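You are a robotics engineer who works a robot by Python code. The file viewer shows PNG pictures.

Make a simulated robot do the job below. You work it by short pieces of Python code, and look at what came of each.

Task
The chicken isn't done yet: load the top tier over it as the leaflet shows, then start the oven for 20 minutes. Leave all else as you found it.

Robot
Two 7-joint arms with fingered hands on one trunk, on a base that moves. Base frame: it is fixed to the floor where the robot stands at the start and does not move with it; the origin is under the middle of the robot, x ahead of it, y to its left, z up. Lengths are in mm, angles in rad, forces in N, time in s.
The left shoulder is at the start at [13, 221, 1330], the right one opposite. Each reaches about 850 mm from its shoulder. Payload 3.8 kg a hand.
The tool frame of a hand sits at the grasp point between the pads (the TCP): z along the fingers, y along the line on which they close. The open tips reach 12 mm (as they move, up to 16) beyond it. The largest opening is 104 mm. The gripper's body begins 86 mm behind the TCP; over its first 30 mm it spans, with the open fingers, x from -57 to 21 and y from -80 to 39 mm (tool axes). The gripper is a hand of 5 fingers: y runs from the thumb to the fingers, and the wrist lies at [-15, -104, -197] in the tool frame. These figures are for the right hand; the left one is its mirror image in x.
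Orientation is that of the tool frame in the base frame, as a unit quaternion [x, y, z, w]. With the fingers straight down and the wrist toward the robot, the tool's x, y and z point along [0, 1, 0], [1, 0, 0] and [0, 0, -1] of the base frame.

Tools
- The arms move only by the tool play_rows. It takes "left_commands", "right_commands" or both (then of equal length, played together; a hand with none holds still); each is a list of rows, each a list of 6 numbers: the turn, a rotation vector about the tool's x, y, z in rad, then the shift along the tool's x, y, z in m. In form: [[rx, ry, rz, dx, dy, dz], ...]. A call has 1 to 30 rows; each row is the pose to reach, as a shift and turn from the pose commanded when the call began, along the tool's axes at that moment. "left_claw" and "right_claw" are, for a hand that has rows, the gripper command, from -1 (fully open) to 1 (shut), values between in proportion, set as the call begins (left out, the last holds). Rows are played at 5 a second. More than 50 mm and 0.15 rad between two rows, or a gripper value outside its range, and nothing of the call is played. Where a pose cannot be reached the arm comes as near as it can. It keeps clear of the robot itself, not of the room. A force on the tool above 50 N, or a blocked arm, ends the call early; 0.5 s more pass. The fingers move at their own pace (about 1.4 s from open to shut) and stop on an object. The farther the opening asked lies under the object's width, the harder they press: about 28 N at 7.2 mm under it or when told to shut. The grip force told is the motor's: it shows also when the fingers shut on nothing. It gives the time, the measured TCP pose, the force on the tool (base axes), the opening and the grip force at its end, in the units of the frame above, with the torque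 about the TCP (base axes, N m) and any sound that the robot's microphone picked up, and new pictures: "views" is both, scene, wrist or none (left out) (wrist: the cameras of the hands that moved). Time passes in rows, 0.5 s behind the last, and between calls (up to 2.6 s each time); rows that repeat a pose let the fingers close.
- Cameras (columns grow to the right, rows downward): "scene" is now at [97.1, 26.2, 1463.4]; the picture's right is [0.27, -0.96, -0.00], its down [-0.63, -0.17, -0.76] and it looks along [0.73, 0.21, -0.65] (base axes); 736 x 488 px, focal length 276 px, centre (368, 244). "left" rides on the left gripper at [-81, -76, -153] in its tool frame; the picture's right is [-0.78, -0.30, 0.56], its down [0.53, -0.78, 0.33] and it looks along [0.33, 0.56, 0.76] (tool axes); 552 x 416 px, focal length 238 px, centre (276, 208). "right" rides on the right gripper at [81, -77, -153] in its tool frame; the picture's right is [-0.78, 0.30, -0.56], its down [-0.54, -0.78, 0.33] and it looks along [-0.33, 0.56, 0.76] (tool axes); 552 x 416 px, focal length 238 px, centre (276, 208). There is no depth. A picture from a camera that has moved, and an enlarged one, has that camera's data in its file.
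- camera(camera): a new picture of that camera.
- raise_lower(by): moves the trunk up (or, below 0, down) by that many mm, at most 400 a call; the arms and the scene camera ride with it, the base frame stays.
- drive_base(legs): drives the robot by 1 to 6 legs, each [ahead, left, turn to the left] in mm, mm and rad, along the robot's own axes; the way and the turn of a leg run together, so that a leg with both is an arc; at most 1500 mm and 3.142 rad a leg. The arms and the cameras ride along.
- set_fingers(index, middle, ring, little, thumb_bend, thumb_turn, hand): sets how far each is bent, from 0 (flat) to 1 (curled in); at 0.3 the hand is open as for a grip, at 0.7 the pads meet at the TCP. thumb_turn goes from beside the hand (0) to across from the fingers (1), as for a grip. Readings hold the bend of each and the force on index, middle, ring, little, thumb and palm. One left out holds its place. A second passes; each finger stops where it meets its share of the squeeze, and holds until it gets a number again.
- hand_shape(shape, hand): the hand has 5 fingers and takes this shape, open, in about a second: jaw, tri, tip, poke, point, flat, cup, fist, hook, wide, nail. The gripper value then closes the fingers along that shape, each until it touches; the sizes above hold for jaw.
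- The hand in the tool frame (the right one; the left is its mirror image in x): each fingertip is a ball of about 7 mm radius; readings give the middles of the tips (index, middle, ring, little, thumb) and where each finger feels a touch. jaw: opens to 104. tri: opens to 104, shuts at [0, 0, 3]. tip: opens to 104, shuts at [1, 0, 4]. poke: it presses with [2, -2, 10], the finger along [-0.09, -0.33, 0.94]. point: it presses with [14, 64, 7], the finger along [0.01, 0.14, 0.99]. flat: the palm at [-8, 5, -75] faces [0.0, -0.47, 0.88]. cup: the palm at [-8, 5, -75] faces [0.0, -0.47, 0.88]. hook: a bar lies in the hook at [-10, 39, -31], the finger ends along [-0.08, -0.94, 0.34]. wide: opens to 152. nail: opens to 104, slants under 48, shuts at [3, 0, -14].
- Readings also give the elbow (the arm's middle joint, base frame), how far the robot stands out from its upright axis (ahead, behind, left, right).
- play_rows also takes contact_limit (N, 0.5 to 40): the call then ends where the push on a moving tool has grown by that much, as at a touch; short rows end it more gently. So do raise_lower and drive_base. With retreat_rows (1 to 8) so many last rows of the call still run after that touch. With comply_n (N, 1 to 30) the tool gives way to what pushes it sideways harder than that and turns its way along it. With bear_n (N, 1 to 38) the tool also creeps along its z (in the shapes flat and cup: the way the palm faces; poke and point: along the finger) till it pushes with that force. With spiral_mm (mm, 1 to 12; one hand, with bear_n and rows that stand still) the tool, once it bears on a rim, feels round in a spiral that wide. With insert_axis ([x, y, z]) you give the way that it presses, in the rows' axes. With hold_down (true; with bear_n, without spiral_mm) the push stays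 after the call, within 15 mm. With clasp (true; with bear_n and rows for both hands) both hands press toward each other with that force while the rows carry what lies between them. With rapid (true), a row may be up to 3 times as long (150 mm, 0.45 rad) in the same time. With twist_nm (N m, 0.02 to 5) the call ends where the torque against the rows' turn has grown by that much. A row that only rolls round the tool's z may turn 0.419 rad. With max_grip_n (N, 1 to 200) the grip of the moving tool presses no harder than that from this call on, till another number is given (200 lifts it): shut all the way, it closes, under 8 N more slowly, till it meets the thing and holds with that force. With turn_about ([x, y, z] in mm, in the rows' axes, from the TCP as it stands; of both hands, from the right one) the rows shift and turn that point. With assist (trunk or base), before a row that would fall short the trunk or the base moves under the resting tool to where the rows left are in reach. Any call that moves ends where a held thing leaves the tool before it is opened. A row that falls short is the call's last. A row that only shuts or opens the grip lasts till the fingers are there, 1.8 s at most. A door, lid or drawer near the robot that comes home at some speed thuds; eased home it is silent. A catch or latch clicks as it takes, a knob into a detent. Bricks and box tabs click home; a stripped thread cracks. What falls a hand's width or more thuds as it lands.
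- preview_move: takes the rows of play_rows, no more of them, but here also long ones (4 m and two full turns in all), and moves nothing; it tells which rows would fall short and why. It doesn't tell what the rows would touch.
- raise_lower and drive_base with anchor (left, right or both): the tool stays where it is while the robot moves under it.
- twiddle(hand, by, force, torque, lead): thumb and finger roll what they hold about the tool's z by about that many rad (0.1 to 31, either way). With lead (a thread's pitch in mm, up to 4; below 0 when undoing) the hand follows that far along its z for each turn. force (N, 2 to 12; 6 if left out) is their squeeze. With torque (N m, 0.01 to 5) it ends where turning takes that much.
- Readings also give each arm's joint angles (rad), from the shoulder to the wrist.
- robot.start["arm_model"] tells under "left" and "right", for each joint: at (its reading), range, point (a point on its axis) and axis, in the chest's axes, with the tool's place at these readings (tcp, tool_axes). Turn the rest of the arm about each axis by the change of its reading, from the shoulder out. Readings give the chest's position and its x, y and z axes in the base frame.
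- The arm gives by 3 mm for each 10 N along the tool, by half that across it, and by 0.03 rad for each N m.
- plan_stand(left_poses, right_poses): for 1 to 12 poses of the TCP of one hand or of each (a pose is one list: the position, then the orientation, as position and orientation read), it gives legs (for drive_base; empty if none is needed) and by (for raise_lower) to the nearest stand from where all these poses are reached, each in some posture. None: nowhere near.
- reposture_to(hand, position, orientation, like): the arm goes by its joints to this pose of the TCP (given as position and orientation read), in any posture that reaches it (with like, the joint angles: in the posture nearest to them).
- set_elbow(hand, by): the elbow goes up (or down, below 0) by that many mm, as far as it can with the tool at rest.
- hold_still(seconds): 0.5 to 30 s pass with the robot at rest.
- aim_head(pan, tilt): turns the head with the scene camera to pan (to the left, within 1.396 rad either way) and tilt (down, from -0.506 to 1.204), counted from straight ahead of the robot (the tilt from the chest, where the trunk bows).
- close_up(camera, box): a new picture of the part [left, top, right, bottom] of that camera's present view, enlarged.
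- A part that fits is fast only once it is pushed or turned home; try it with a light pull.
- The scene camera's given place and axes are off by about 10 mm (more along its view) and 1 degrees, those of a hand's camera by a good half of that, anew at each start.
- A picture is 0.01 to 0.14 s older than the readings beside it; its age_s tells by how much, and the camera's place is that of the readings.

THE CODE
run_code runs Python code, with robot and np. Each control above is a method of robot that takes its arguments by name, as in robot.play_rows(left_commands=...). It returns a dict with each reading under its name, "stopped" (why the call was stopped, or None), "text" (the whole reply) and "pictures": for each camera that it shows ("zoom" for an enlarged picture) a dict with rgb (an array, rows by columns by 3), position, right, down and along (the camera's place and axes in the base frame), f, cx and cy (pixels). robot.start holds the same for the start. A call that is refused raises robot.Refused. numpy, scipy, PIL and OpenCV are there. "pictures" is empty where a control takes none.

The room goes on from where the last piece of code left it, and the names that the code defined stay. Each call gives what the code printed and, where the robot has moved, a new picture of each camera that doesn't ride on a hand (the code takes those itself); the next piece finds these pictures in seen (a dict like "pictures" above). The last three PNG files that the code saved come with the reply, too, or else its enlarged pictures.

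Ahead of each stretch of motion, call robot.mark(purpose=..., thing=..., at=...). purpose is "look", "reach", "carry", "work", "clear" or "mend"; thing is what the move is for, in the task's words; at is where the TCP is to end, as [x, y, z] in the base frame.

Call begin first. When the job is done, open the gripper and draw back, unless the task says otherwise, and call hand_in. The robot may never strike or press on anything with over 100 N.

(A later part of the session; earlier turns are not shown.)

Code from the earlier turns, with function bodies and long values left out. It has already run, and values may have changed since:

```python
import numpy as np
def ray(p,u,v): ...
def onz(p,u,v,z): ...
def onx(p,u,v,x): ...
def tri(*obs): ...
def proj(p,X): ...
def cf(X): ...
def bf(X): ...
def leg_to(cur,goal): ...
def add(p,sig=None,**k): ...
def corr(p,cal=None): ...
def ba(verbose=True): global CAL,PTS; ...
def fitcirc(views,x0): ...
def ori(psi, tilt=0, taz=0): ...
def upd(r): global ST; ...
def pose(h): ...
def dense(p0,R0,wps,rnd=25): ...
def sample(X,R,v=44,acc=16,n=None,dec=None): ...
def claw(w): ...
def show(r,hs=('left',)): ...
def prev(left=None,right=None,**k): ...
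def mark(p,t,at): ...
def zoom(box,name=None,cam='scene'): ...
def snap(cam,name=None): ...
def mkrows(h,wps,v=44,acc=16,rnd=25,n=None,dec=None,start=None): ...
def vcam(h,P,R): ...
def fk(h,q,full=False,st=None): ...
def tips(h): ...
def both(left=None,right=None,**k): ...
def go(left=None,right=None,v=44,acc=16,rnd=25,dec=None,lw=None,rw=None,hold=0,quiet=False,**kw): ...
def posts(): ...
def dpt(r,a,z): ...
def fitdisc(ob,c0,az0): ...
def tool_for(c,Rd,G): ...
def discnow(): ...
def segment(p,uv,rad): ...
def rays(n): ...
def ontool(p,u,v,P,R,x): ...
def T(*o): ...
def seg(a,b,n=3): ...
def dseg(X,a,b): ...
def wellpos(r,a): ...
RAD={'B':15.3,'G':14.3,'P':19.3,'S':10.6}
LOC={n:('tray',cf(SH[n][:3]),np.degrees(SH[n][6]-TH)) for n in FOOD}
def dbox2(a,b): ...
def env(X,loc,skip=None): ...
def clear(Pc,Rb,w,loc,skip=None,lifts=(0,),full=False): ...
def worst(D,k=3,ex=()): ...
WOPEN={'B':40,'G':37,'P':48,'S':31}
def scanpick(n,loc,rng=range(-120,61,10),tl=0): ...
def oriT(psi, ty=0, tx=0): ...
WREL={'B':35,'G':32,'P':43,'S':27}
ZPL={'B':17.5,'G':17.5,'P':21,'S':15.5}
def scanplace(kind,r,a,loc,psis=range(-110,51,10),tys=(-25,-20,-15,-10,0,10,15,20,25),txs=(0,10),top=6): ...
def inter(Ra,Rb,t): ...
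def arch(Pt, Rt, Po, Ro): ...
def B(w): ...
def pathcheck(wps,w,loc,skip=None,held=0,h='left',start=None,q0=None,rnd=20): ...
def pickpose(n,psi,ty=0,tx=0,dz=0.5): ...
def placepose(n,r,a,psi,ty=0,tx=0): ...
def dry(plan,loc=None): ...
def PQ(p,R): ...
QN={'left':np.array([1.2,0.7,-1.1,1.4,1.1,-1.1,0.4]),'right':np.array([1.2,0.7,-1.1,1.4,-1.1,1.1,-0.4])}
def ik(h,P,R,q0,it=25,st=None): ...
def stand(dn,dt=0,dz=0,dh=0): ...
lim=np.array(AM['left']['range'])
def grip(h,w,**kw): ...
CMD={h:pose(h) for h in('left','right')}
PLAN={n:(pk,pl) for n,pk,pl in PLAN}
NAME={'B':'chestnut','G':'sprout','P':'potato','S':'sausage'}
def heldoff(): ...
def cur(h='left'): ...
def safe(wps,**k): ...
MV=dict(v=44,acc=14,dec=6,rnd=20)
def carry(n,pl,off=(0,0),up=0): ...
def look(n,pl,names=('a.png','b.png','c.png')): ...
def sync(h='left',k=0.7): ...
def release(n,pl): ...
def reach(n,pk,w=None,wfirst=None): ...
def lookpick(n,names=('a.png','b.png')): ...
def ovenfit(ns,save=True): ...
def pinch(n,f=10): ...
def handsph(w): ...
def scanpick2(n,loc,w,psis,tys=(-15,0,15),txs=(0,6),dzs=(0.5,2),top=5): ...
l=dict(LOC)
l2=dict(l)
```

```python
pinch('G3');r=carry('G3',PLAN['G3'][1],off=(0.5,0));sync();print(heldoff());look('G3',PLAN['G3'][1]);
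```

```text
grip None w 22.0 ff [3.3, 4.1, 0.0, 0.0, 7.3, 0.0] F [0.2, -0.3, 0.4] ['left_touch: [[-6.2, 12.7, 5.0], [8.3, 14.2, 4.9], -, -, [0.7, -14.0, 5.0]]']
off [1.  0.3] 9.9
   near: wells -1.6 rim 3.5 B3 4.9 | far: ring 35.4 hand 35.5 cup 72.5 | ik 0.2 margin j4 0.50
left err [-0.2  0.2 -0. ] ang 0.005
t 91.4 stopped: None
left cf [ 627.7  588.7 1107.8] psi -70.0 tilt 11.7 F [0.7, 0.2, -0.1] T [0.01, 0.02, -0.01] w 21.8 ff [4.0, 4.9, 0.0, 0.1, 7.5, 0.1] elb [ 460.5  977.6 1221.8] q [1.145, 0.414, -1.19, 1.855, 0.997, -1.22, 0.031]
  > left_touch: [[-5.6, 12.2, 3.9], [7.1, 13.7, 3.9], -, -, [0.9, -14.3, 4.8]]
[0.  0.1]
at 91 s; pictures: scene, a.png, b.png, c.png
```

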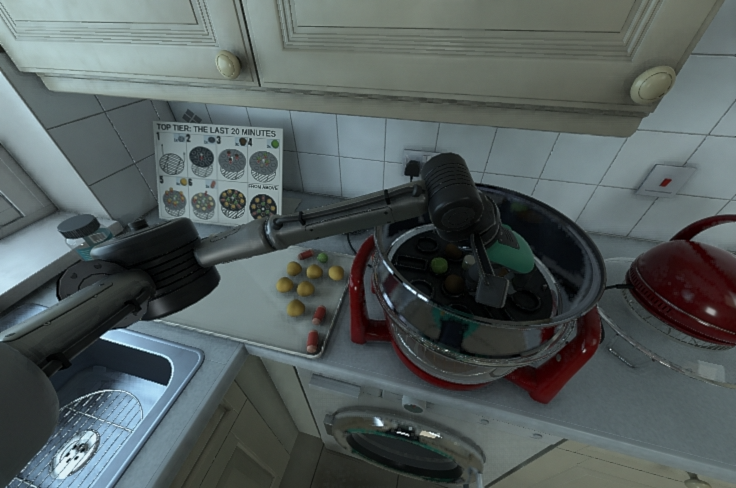

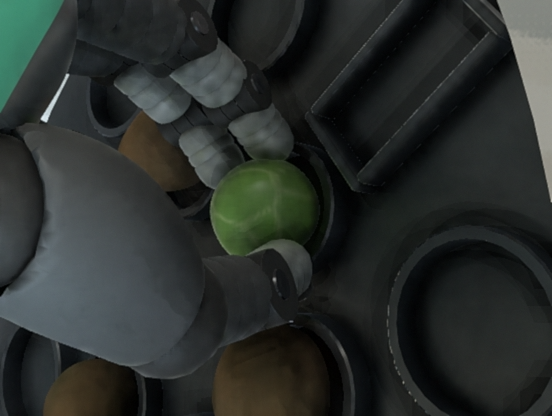

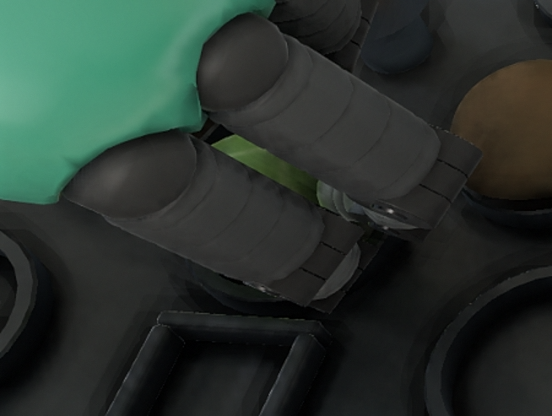

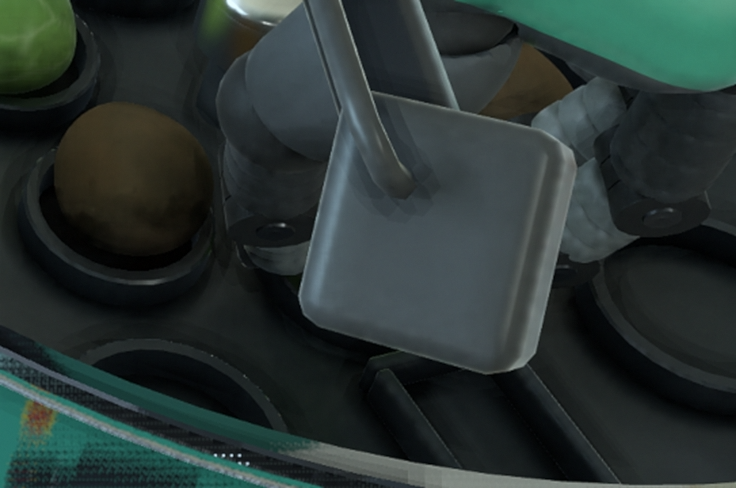

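```python
release('G3',PLAN['G3'][1])
r=reach('G2',PLAN['G2'][0]);lookpick('G2');zoom([385,215,565,335],'c.png');
```

```text
grip None w 33.3 ff [0.1, 0.0, 0.1, 0.1, 0.0, 0.0] F [0.6, -0.4, -0.3] []
   near: B3 2.4 B2 2.7 G3 3.5 | far: ring 35.6 cup 39.0 ck 50.5 | ik 0.5 margin j4 0.55
left err [ 0.4 -0.3  0.6] ang 0.002
t 97.9 stopped: None
left cf [793.1 951.7 932.8] psi -58.1 tilt 0.0 F [0.3, 1.2, -0.4] T [0.0, 0.02, 0.02] w 33.4 ff [0.0, 0.0, 0.0, 0.0, 0.0, 0.1] elb [ 428.1 1014.4 1198.4] q [0.969, 0.538, -0.784, 0.675, 1.531, -1.131, -1.222]
at 98 s; pictures: scene, a.png, b.png, c.png
```

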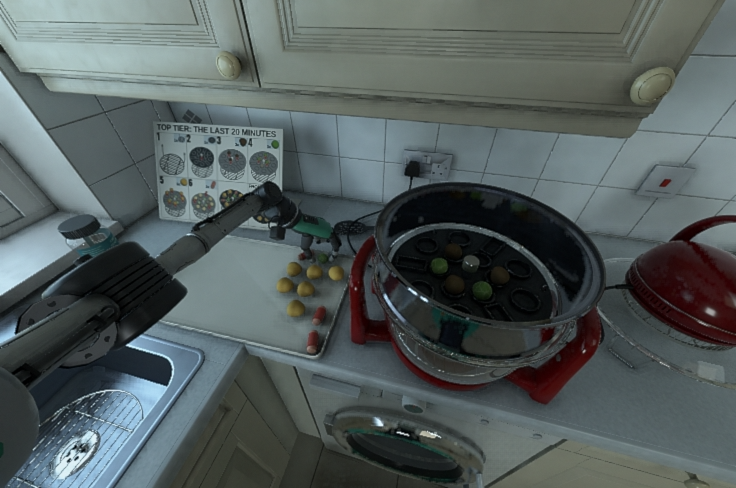

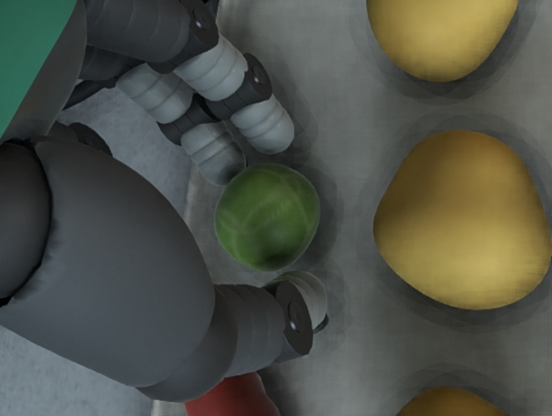

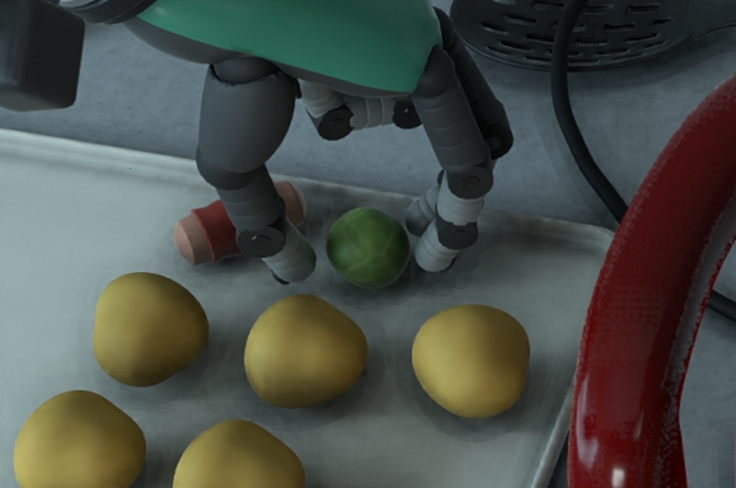

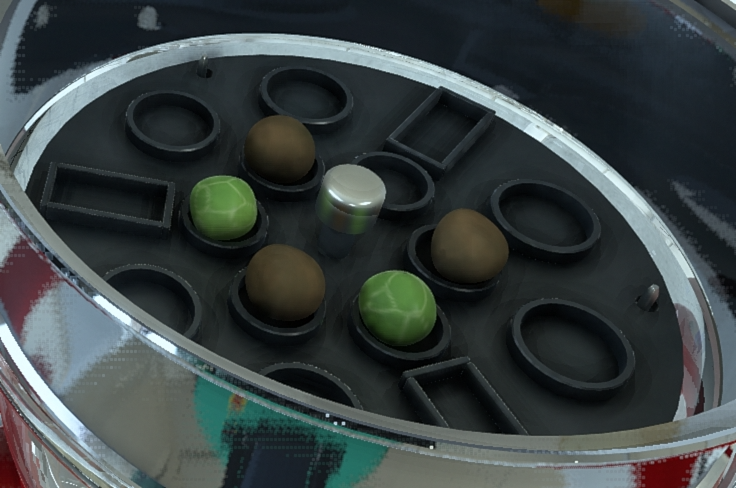

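```python
pinch('G2');r=carry('G2',PLAN['G2'][1],off=(0.5,-0.5));sync();print(heldoff());look('G2',PLAN['G2'][1]);
```

```text
grip None w 23.9 ff [0.8, 0.1, 0.1, 0.0, 0.7, 0.0] F [-1.2, -0.1, -0.3] ['left_touch: [[-6.0, 12.5, 6.0], -, -, -, [2.1, -15.8, 4.5]]']
off [ 5.1 -2.2] 4.5
   near: wells -1.5 knob 5.4 rim 7.9 | far: cup 37.4 ring 38.5 ck 47.7 | ik 0.5 margin j6 0.59
left err [-0.4 -0.5 -0.2] ang 0.002
t 103.8 stopped: None
left cf [ 711.6  588.5 1107.8] psi -61.9 tilt 0.1 F [0.7, -0.1, 1.1] T [0.0, -0.02, 0.0] w 21.2 ff [3.4, 5.0, 0.0, 0.1, 8.1, 0.0] elb [ 477.7  938.1 1232.8] q [1.187, 0.265, -1.096, 1.395, 1.187, -1.196, -0.112]
  > left_touch: [[-5.1, 11.1, 4.3], [6.8, 13.6, 5.1], -, -, [1.2, -13.7, 4.7]]
[2.  0.1]
at 104 s; pictures: scene, a.png, b.png, c.png
```

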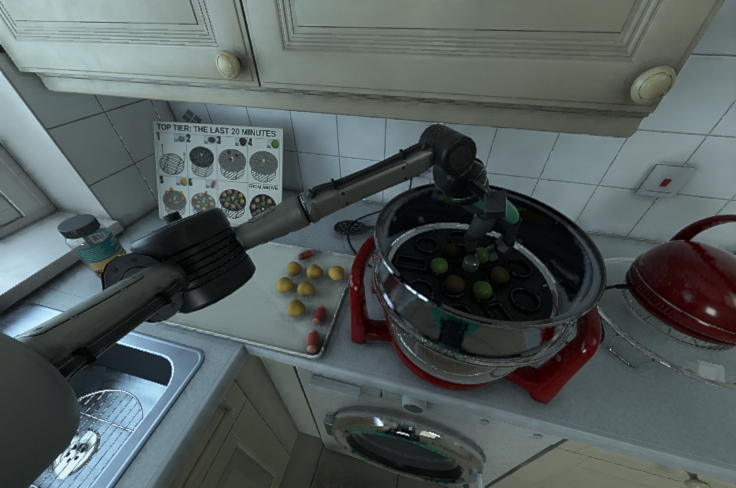

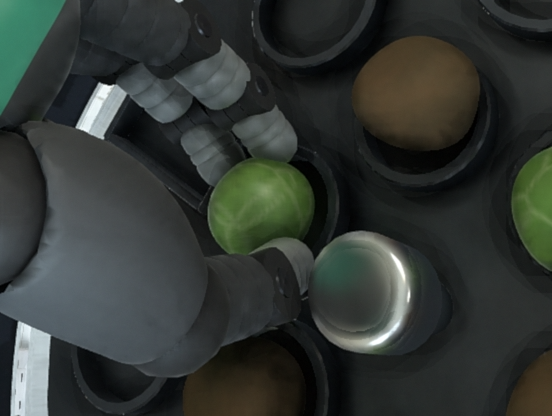

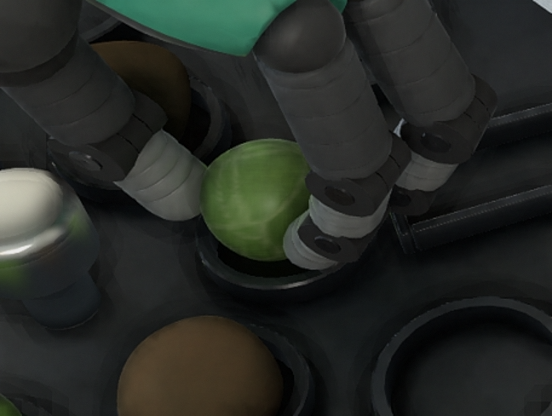

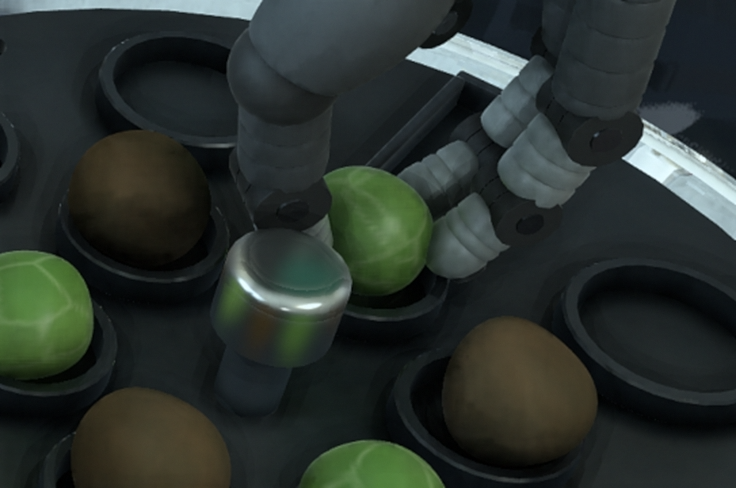

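```python
WREL['P']=46;WOPEN['P']=46;ZPL['P']=22
l=dict(LOC);l['G2']=('oven',wellpos(48,330)+[0,0,14],0)
for n,a in(('P3',8),('P6',52),('P5',128),('P2',172),('P4',248),('P1',292)):
    print(n,a);scanpick2(n,l,46,range(-70,11,10),tys=(0,),txs=(0,),dzs=(0.5,),top=3)
    [print('      ',o) for o in scanplace('P',96,a,l,top=3)]
    l[n]=('oven',wellpos(96,a)+[0,0,18.5],0)
```

```text
P3 8
   P3 8.3 [-50, 0, 0, 0.5, 'P2 4.8 rim 6.0 tray 12.1 P5 20.8'] mg 1.14
   P3 8.3 [-40, 0, 0, 0.5, 'rim 6.5 P2 10.4 tray 12.1 P5 19.5'] mg 1.15
   P3 8.3 [-30, 0, 0, 0.5, 'rim 7.9 tray 12.1 hand 15.0 P2 16.2'] mg 1.07
       (np.float64(10.2), -70, -20, 0, 'wells 7.2 ring 14.2 B1 20.9')
       (np.float64(10.2), -50, -25, 0, 'wells 6.6 B1 7.8 ring 17.4')
       (np.float64(10.2), -50, -20, 10, 'wells 4.9 B1 6.3 ring 18.1')
P6 52
   P6 8.3 [-70, 0, 0, 0.5, 'S2 6.3 tray 10.4 P5 20.2 S3 41.0'] mg 0.90
   P6 8.3 [-60, 0, 0, 0.5, 'S2 7.2 tray 10.4 P5 14.6 P4 40.8'] mg 0.82
   P6 8.3 [-50, 0, 0, 0.5, 'S2 8.9 P5 9.2 tray 10.4 P4 36.0'] mg 0.75
       (np.float64(10.6), -50, -15, 0, 'wells 7.9 P3 8.8 B1 12.7')
       (np.float64(10.5), -60, -15, 0, 'B1 6.9 wells 7.9 P3 12.0')
       (np.float64(10.5), -40, -20, 0, 'P3 7.1 wells 7.2 ring 16.9')
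P5 128
   P5 8.3 [-50, 0, 0, 0.5, 'P4 6.3 P2 8.8 tray 10.4 P1 35.5'] mg 0.98
   P5 7.7 [-40, 0, 0, 0.5, 'P2 3.4 tray 10.4 P4 12.2 P1 31.7'] mg 0.90
   P5 4.8 [-60, 0, 0, 0.5, 'P4 0.4 tray 10.4 P2 14.2 S2 38.7'] mg 1.07
       (np.float64(10.5), 10, -10, 0, 'wells 8.5 G1 13.5 ring 14.1')
       (np.float64(10.4), 0, -15, 0, 'wells 7.9 G1 10.2 ring 14.1')
       (np.float64(10.3), 10, -15, 0, 'wells 7.9 G1 12.7 ring 19.3')
P2 172
   P2 8.3 [-50, 0, 0, 0.5, 'P1 5.4 tray 10.5 P4 13.2 rim 49.7'] mg 1.11
   P2 8.3 [-40, 0, 0, 0.5, 'tray 10.5 P1 11.5 P4 12.3 S1 49.4'] mg 1.17
   P2 8.3 [-30, 0, 0, 0.5, 'tray 10.5 P4 13.7 P1 17.4 S1 46.8'] mg 1.09
       (np.float64(10.9), -80, 0, 0, 'wells 9.6 ring 18.3 G3 19.3')
       (np.float64(10.7), -90, 0, 0, 'wells 9.6 P5 17.1 G3 24.0')
       (np.float64(10.6), -100, 0, 0, 'wells 9.6 P5 12.4 ring 23.1')
P4 248
   P4 8.3 [-70, 0, 0, 0.5, 'tray 11.3 P1 18.6 S1 68.4 S2 69.0'] mg 0.87
   P4 8.3 [-60, 0, 0, 0.5, 'tray 11.3 P1 12.9 S1 68.5 S2 73.5'] mg 1.03
   P4 8.3 [-50, 0, 0, 0.5, 'P1 7.5 tray 11.3 S1 70.3 S2 78.7'] mg 1.07
       (np.float64(11.3), -40, 0, 0, 'wells 9.6 ring 13.9 G3 26.7')
       (np.float64(11.3), -30, 0, 0, 'wells 9.6 ring 19.4 B3 23.4')
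       (np.float64(11.2), -20, 0, 0, 'wells 9.6 B3 17.8 ring 25.6')
P1 292
   P1 8.3 [-70, 0, 0, 0.5, 'tray 12.0 S1 32.6 cup 62.0 rim 67.2'] mg 0.76
   P1 8.3 [-60, 0, 0, 0.5, 'tray 12.0 S1 27.2 rim 62.8 cup 74.1'] mg 0.90
   P1 8.3 [-50, 0, 0, 0.5, 'tray 12.0 S1 21.8 rim 59.0 cup 86.5'] mg 1.04
       (np.float64(10.9), 10, 0, 0, 'P4 9.2 wells 9.6 ring 17.1')
       (np.float64(10.7), 20, 0, 0, 'wells 9.6 P4 12.4 ring 23.1')
       (np.float64(10.6), 0, 10, 0, 'P4 8.3 wells 8.5 B3 14.5')
at 104 s; pictures: none, as the robot has not moved
```

```python
PLAN.update(P3=((-45,),(96,8,-60,-22)),P6=((-55,),(96,52,-52,-16)),P5=((-48,),(96,128,8,-13)),P2=((-45,),(96,172,-83)),P4=((-50,),(96,248,-30)),P1=((-30,),(96,292,14)))
def release_up(n,pl,up=55):
    p,R=CMD['left'];tgt=(p-R.apply([0,0,up]),R)
    mark('clear',NAME[n[0]]+' in its well',tgt[0])
    rows=[[0]*6]*3+mkrows('left',[tgt],v=30,acc=12,start=CMD['left'])
    r=upd(robot.play_rows(left_commands=rows,left_claw=claw(WREL[n[0]])));print(r['stopped'],r['left_grip_width'],cf(pose('left')[0]-tgt[0]))
    CMD['left']=tgt if r['stopped'] is None else pose('left')
    LOC[n]=('oven',wellpos(*pl[:2])+[0,0,RAD[n[0]]-.7],pl[1]);return r
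def reach(n,pk,w=None,skip=1):
    Pt,Rt=pickpose(n,*pk);wp=B(arch(Pt,Rt,*cur())[::-1][skip:]);w=w or WOPEN[n[0]]
    _,D=pathcheck(wp,w,LOC,n)
    assert min(D[k] for k in('ring','cup','ck','hand','leaf'))>6 and safe(wp,**MV)
    mark('reach',NAME[n[0]]+' on the baking tray',bf(Pt))
    r=go(left=wp,lw=w,**MV);sync();return r
release_up('G2',PLAN['G2'][1])
r=reach('P3',PLAN['P3'][0],skip=2);lookpick('P3');zoom([385,215,565,335],'c.png');
```

```text
None 31.9 [0.3 0.1 1.3]
   near: rim 6.2 P2 7.6 P5 19.9 | far: cup 38.3 ring 42.0 hand 43.4 | ik 0.2 margin j6 0.61
left err [0.5 0.8 1.2] ang 0.006
t 111.2 stopped: None
left cf [746.  896.1 939.5] psi -45.0 tilt 0.4 F [-0.1, 0.6, 0.3] T [-0.01, 0.03, -0.03] w 45.2 ff [0.0, 0.0, 0.0, 0.0, 0.0, 0.0] elb [ 370.2 1075.1 1181.8] q [0.78, 0.785, -0.909, 1.33, 1.349, -0.892, -0.525]
at 111 s; pictures: scene, a.png, b.png, c.png
```

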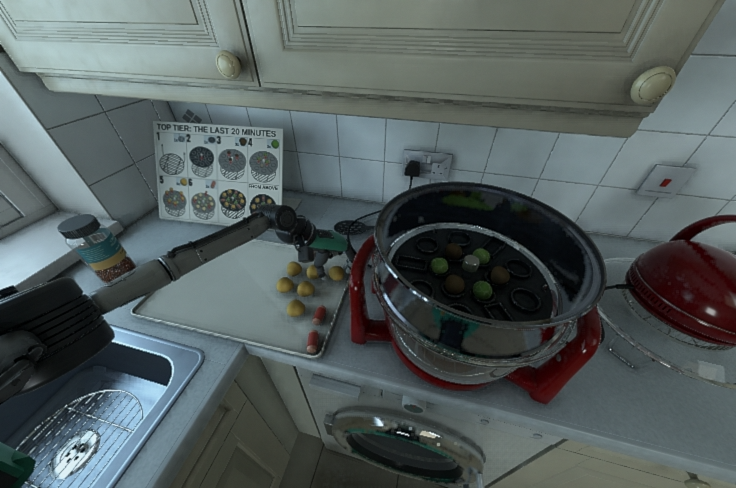

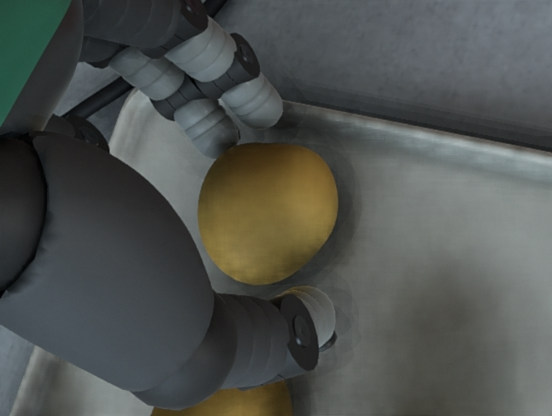

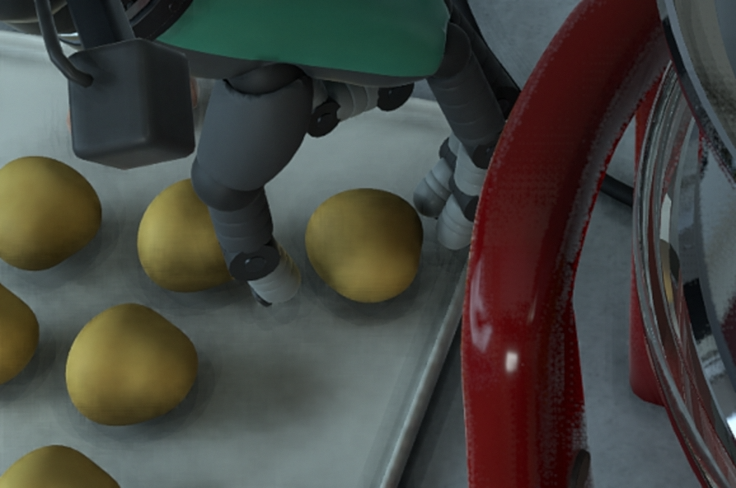

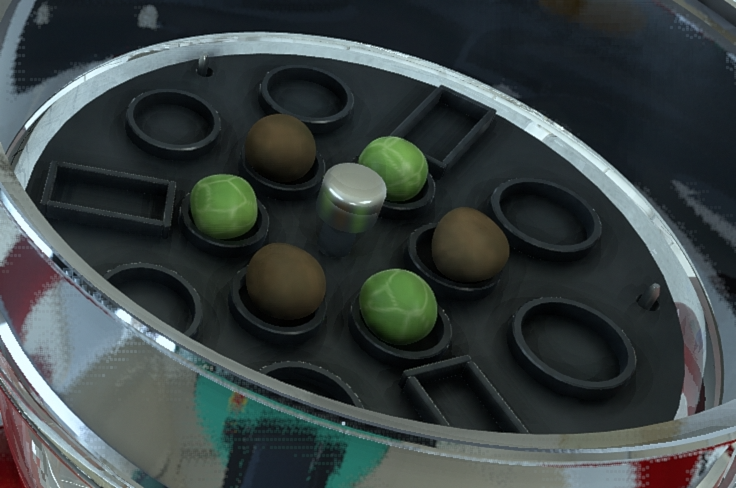

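```python
pinch('P3');r=carry('P3',PLAN['P3'][1],off=(0.5,0),up=1.5);sync();print(heldoff());look('P3',PLAN['P3'][1]);
```

```text
grip None w 32.4 ff [3.4, 4.0, 0.0, 0.0, 7.4, 0.0] F [-1.2, 0.9, -0.5] ['left_touch: [[-6.9, 17.3, 5.3], [8.3, 18.8, 5.5], -, -, [-0.7, -18.0, 4.0]]']
off [1.2 0.6] 9.7
   near: wells -2.5 rim 9.0 P2 9.3 | far: ring 15.5 cup 38.4 hand 44.5 | ik 0.2 margin j4 0.51
left err [ 0.4 -1.8  1.2] ang 0.004
t 117.1 stopped: None
left cf [ 764.2  624.9 1113. ] psi -60.1 tilt 21.8 F [0.3, -1.0, 1.5] T [0.0, -0.01, 0.01] w 30.6 ff [4.1, 4.7, 0.0, 0.0, 9.0, 0.0] elb [ 474.7  950.7 1237.6] q [1.211, 0.312, -1.171, 1.468, 0.86, -1.136, -0.105]
  > left_touch: [[-6.9, 19.3, 5.0], [7.9, 18.1, 4.8], -, -, [1.1, -18.5, 3.5]]
[ 1.1 -0. ]
at 117 s; pictures: scene, a.png, b.png, c.png
```

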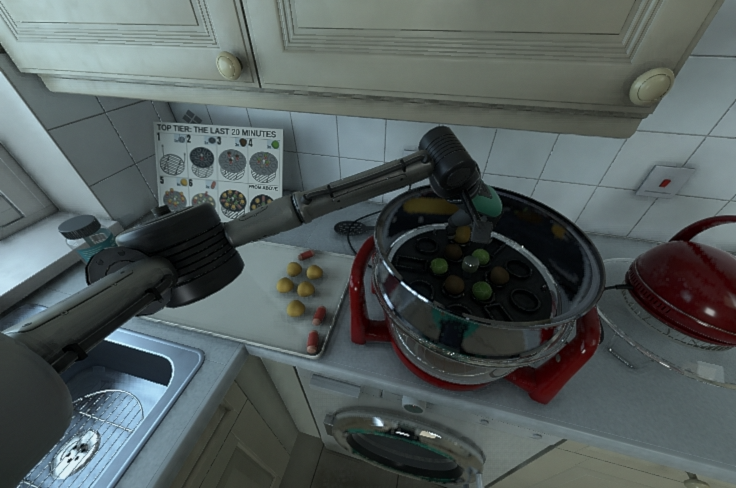

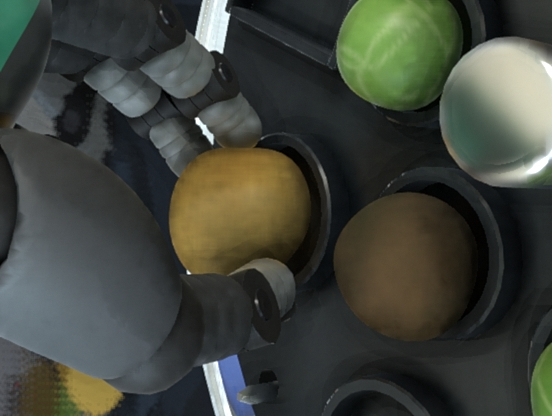

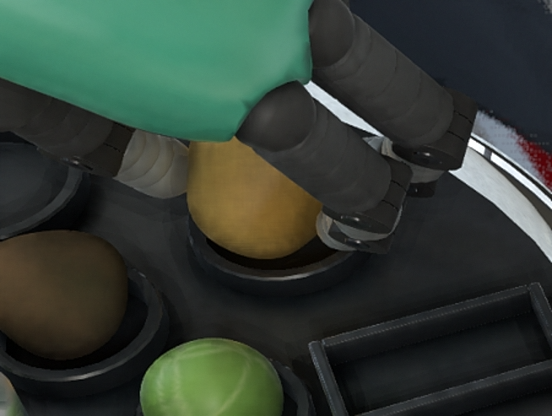

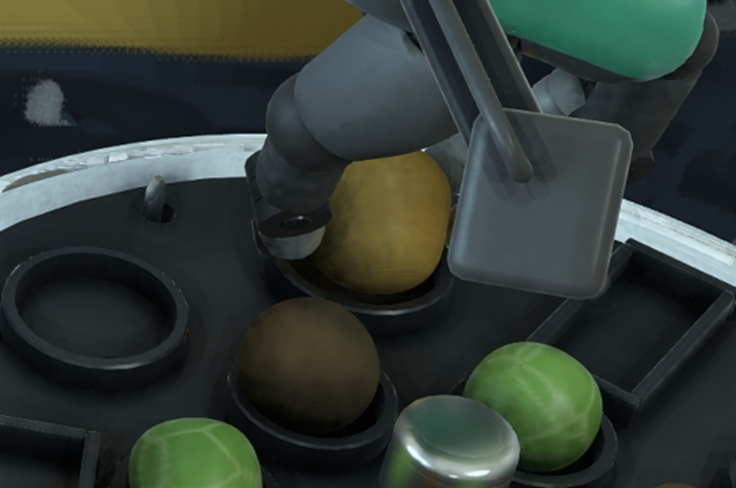

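```python
for k in('P6','P5','P2','P4','P1'): PLAN[k]=((PLAN[k][0][0],0,0,0),PLAN[k][1])
release('P3',PLAN['P3'][1])
r=reach('P6',PLAN['P6'][0]);lookpick('P6');zoom([385,215,565,335],'c.png');
```

```text
grip None w 45.0 ff [0.0, 0.0, 0.0, 0.0, 0.1, 0.1] F [0.5, 0.6, -0.3] []
   near: P3 3.4 S2 7.8 wells 9.6 | far: ring 15.3 cup 37.7 hand 73.5 | ik 0.3 margin j4 0.48
left err [ 0.5  1.4 -2.6] ang 0.003
t 123.5 stopped: None
left cf [622.4 948.5 933.5] psi -55.1 tilt 0.2 F [0.6, 0.5, -0.1] T [0.01, -0.02, 0.04] w 45.6 ff [0.0, 0.1, 0.0, 0.1, 0.0, 0.0] elb [ 275.7 1149.8 1231.6] q [0.497, 1.201, -0.857, 1.719, 1.628, -0.775, -0.763]
at 124 s; pictures: scene, a.png, b.png, c.png
```

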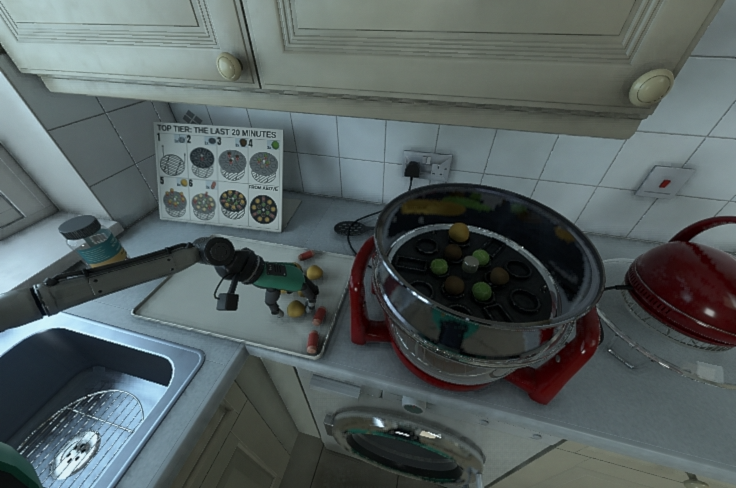

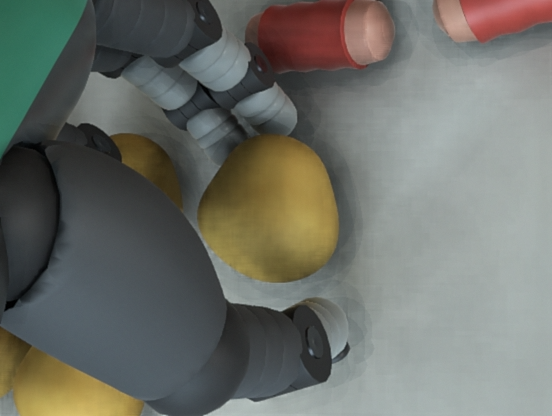

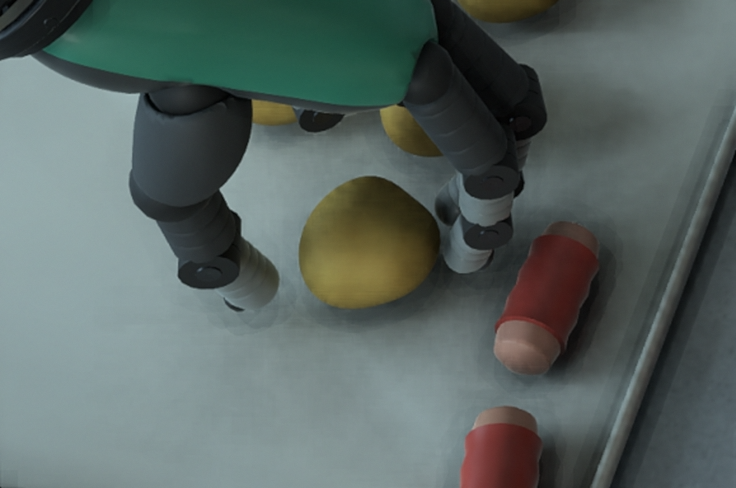

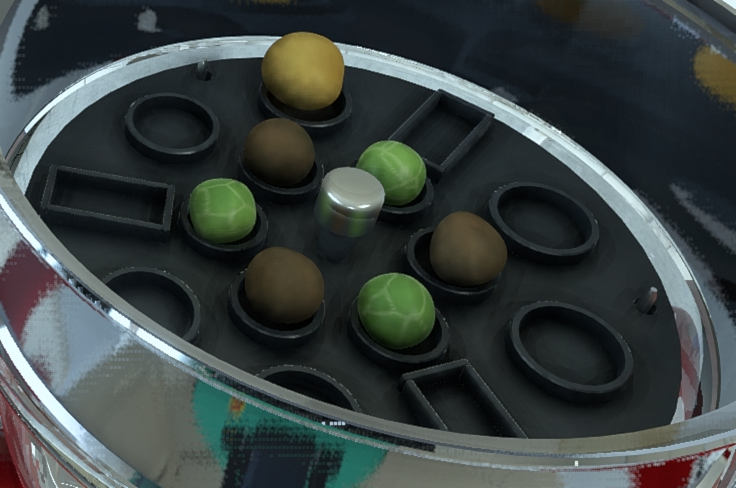

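```python
a,b=ovenfit(['P3','G1','G2','G3']);zoom([75,160,129,200],'c.png','right');
```

```text
at 124 s; pictures: a.png, b.png, c.png
```

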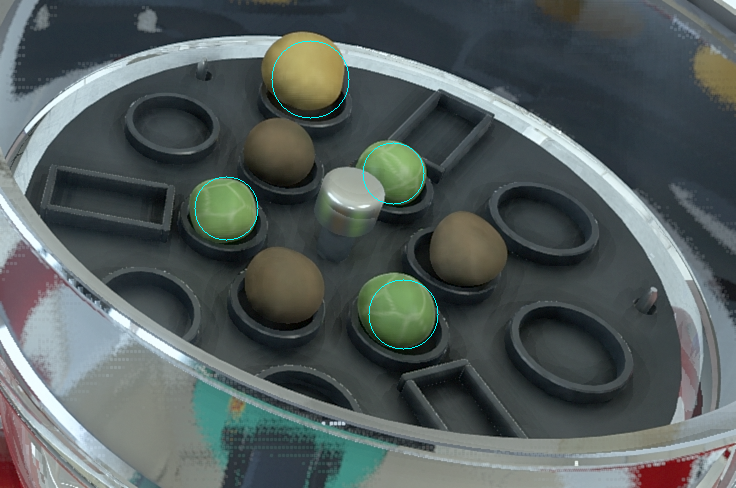

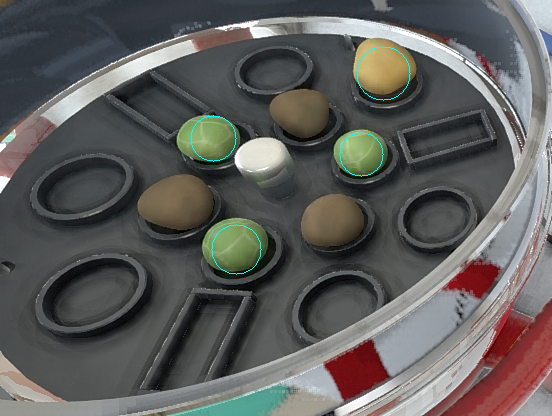

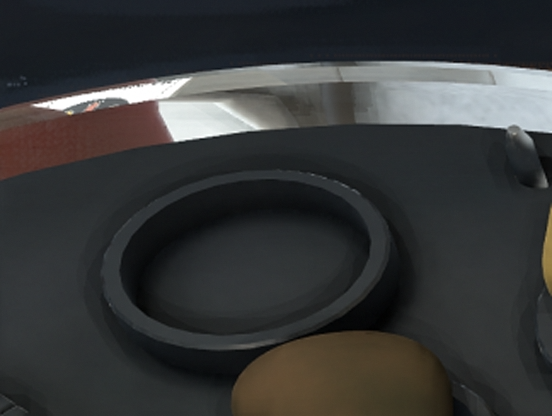

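```python
X,e=tri((corr(a),303,72),(corr(b),384,66));print(cf(X)-LOC['P3'][1],e);LOC['P3']=('oven',cf(X),0)
pinch('P6');r=carry('P6',PLAN['P6'][1],off=(0,0.5),up=-1.5);sync();print(heldoff());look('P6',PLAN['P6'][1]);
```

```text
[4.8 4.1 0.7] [0.2, 0.2]
grip None w 31.9 ff [4.7, 4.9, 0.1, 0.0, 9.0, 0.0] F [-1.1, 0.1, -0.5] ['left_touch: [[-7.7, 16.5, 2.4], [8.7, 17.9, 2.6], -, -, [0.5, -20.0, 0.5]]']
off [ 1.5 -0.8] 10.2
   near: wells -5.3 B1 10.6 P5 11.1 | far: ring 15.7 cup 50.7 hand 69.5 | ik 0.3 margin j4 0.50
left err [1.1 2.  1.2] ang 0.006
t 129.5 stopped: None
left cf [ 728.7  691.4 1110.3] psi -51.9 tilt 15.7 F [-0.4, -0.1, 0.0] T [-0.02, -0.02, 0.0] w 30.9 ff [4.2, 4.4, 0.0, 0.1, 8.3, 0.0] elb [ 448.7 1010.2 1228.5] q [1.126, 0.522, -1.098, 1.707, 0.883, -1.222, 0.056]
  > left_touch: [[-7.0, 16.6, 2.8], [7.8, 18.4, 2.7], -, -, [1.0, -20.3, 0.9]]
[ 2.1 -1. ]
at 130 s; pictures: scene, a.png, b.png, c.png
```

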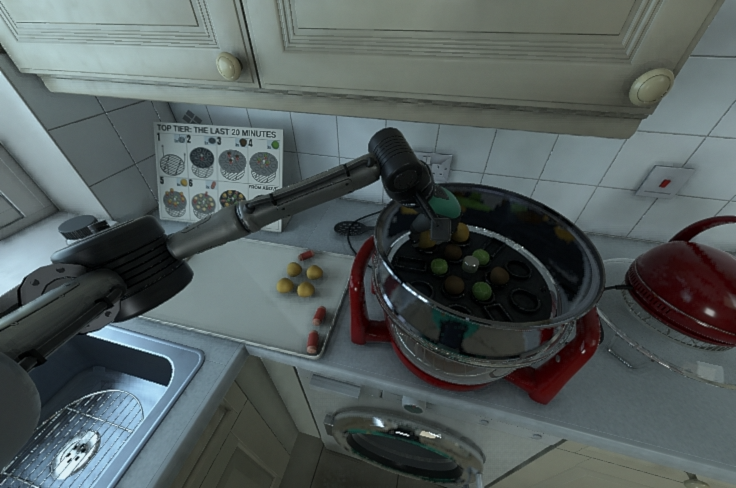

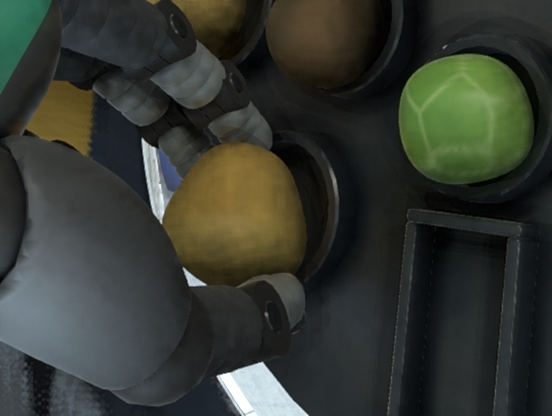

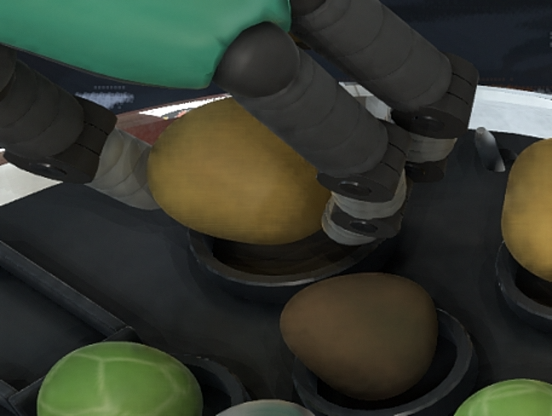

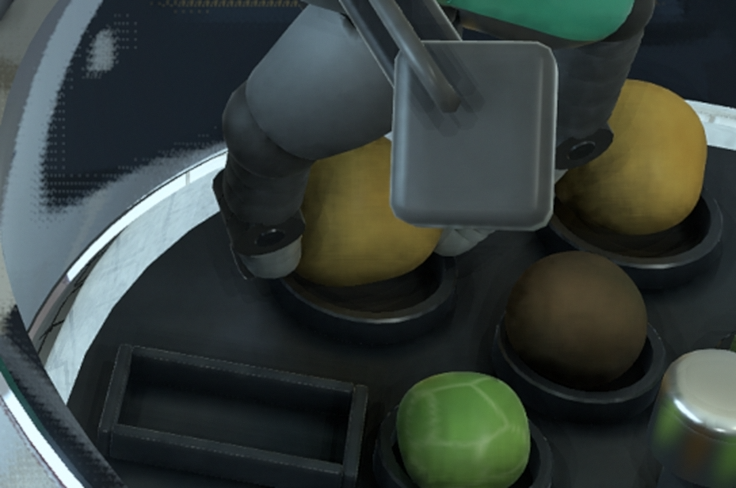

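```python
release('P6',PLAN['P6'][1])
r=reach('P5',PLAN['P5'][0]);lookpick('P5',('c.png',None));a,b=ovenfit(['P6']);
```

```text
grip None w 45.8 ff [0.0, 0.0, 0.0, 0.0, 0.0, 0.0] F [0.4, 0.2, 0.6] []
   near: P6 3.7 wells 6.3 P4 7.3 | far: ring 14.0 cup 49.6 hand 63.6 | ik 0.3 margin j4 0.54
left err [-1.4 -1.4 -0.3] ang 0.005
t 135.5 stopped: None
left cf [677.6 947.7 935.8] psi -48.1 tilt 0.2 F [0.0, -0.8, -0.1] T [-0.01, 0.03, -0.02] w 45.8 ff [0.1, 0.1, 0.0, 0.0, 0.0, 0.0] elb [ 311.  1128.2 1205.4] q [0.599, 1.044, -0.846, 1.55, 1.51, -0.833, -0.644]
at 135 s; pictures: scene, c.png, a.png, b.png
```

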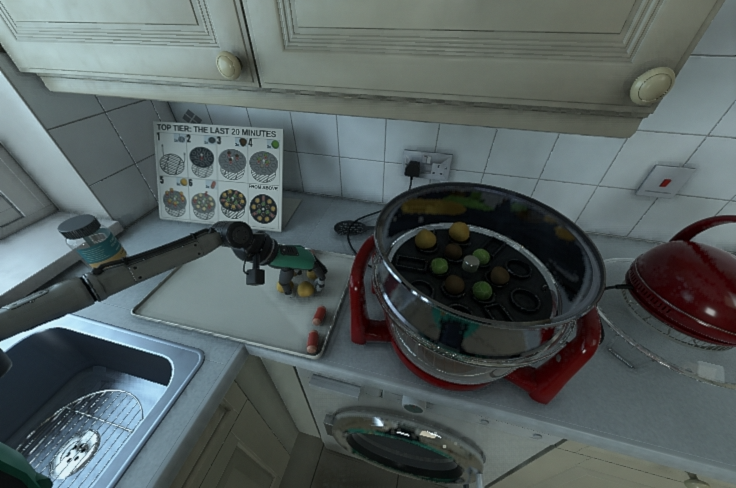

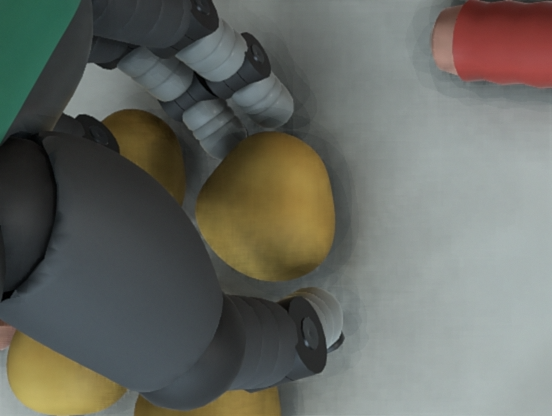

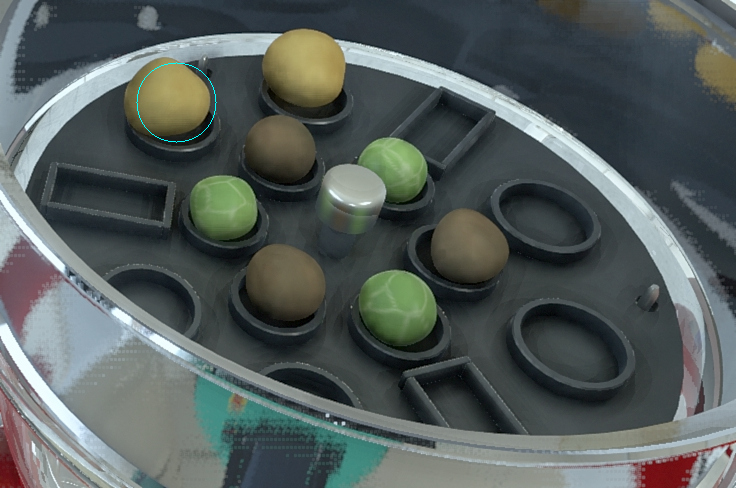

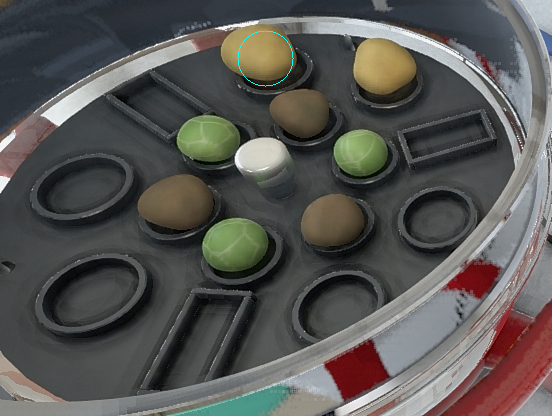

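```python
X,e=tri((corr(a),167,99),(corr(b),258,54));print(cf(X)-LOC['P6'][1],e);LOC['P6']=('oven',cf(X),0)
pinch('P5');r=carry('P5',PLAN['P5'][1],off=(2,0),up=-1.5);sync();print(heldoff());look('P5',PLAN['P5'][1]);
```

```text
[-0.9  4.9  1.8] [0.0, 0.0]
grip None w 33.2 ff [3.4, 3.9, 0.0, 0.1, 7.6, 0.2] F [0.5, 0.7, 0.4] ['left_touch: [[-7.0, 16.4, 3.3], [8.9, 17.8, 1.0], -, -, [1.9, -19.7, 3.7]]']
off [ 2.1 -0.3] 9.9
   near: wells -5.7 P4 9.7 P2 9.7 | far: ring 19.2 cup 84.8 hand 85.1 | ik 0.2 margin j6 0.16
left err [ 1.2 -1.   0.2] ang 0.002
t 140.9 stopped: None
left cf [ 612.1  684.6 1108.9] psi 7.9 tilt 13.0 F [-0.4, -0.4, -0.3] T [0.01, -0.01, -0.01] w 31.8 ff [4.3, 4.5, 0.0, 0.0, 8.7, 0.0] elb [ 486.1  965.5 1353.9] q [1.696, 0.374, -1.749, 1.962, 1.007, -1.7, 1.646]
  > left_touch: [[-6.9, 16.8, 2.8], [8.2, 18.4, 2.2], -, -, [0.9, -20.4, 3.2]]
[ 0.7 -0.6]
at 141 s; pictures: scene, a.png, b.png, c.png
```

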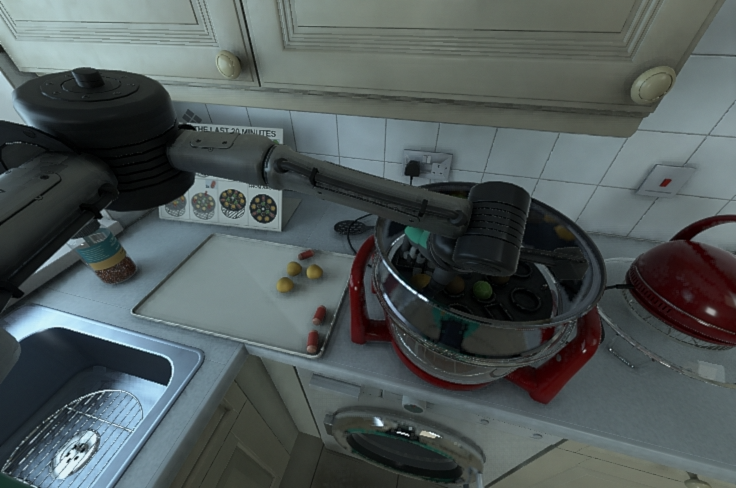

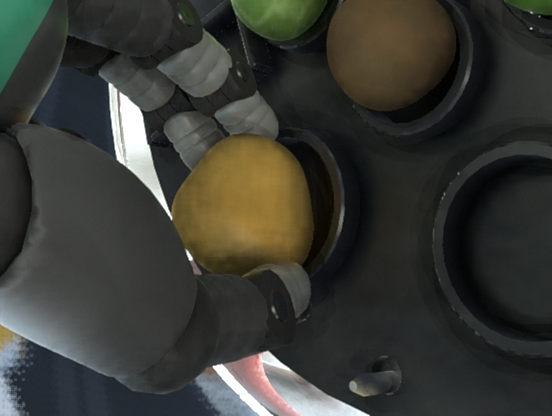

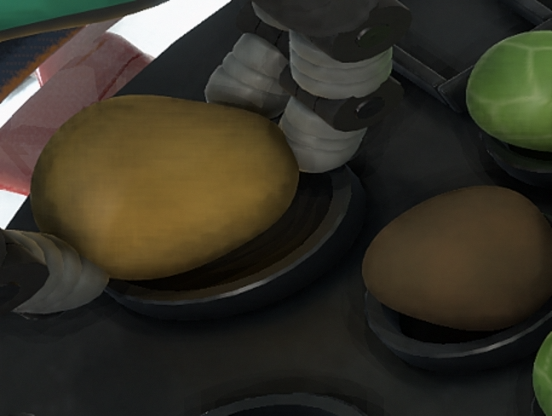

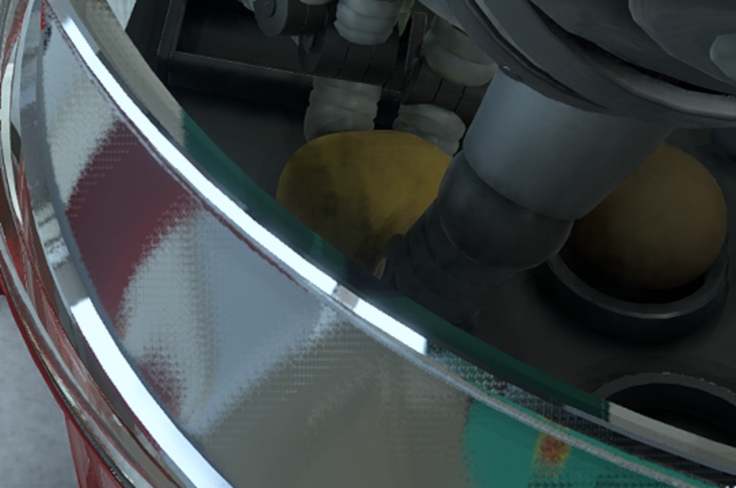

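```python
release('P5',PLAN['P5'][1])
r=reach('P2',PLAN['P2'][0]);lookpick('P2',('c.png',None));a,b=ovenfit(['P5']);
```

```text
grip None w 45.5 ff [0.0, 0.1, 0.0, 0.0, 0.0, 0.0] F [0.0, -0.8, 0.2] []
   near: P5 3.4 wells 7.7 P1 8.3 | far: ring 20.2 cup 74.5 hand 84.6 | ik 0.3 margin j6 0.16
left err [0.6 0.5 3.3] ang 0.003
t 146.9 stopped: None
left cf [736.2 951.3 939.5] psi -45.1 tilt 0.2 F [-0.5, 0.2, 0.3] T [0.02, 0.02, 0.0] w 45.6 ff [0.1, 0.0, 0.0, 0.0, 0.0, 0.1] elb [ 377.4 1110.2 1264.8] q [1.227, 0.976, -1.63, 1.299, 1.916, -0.632, -0.728]
at 147 s; pictures: scene, c.png, a.png, b.png
```

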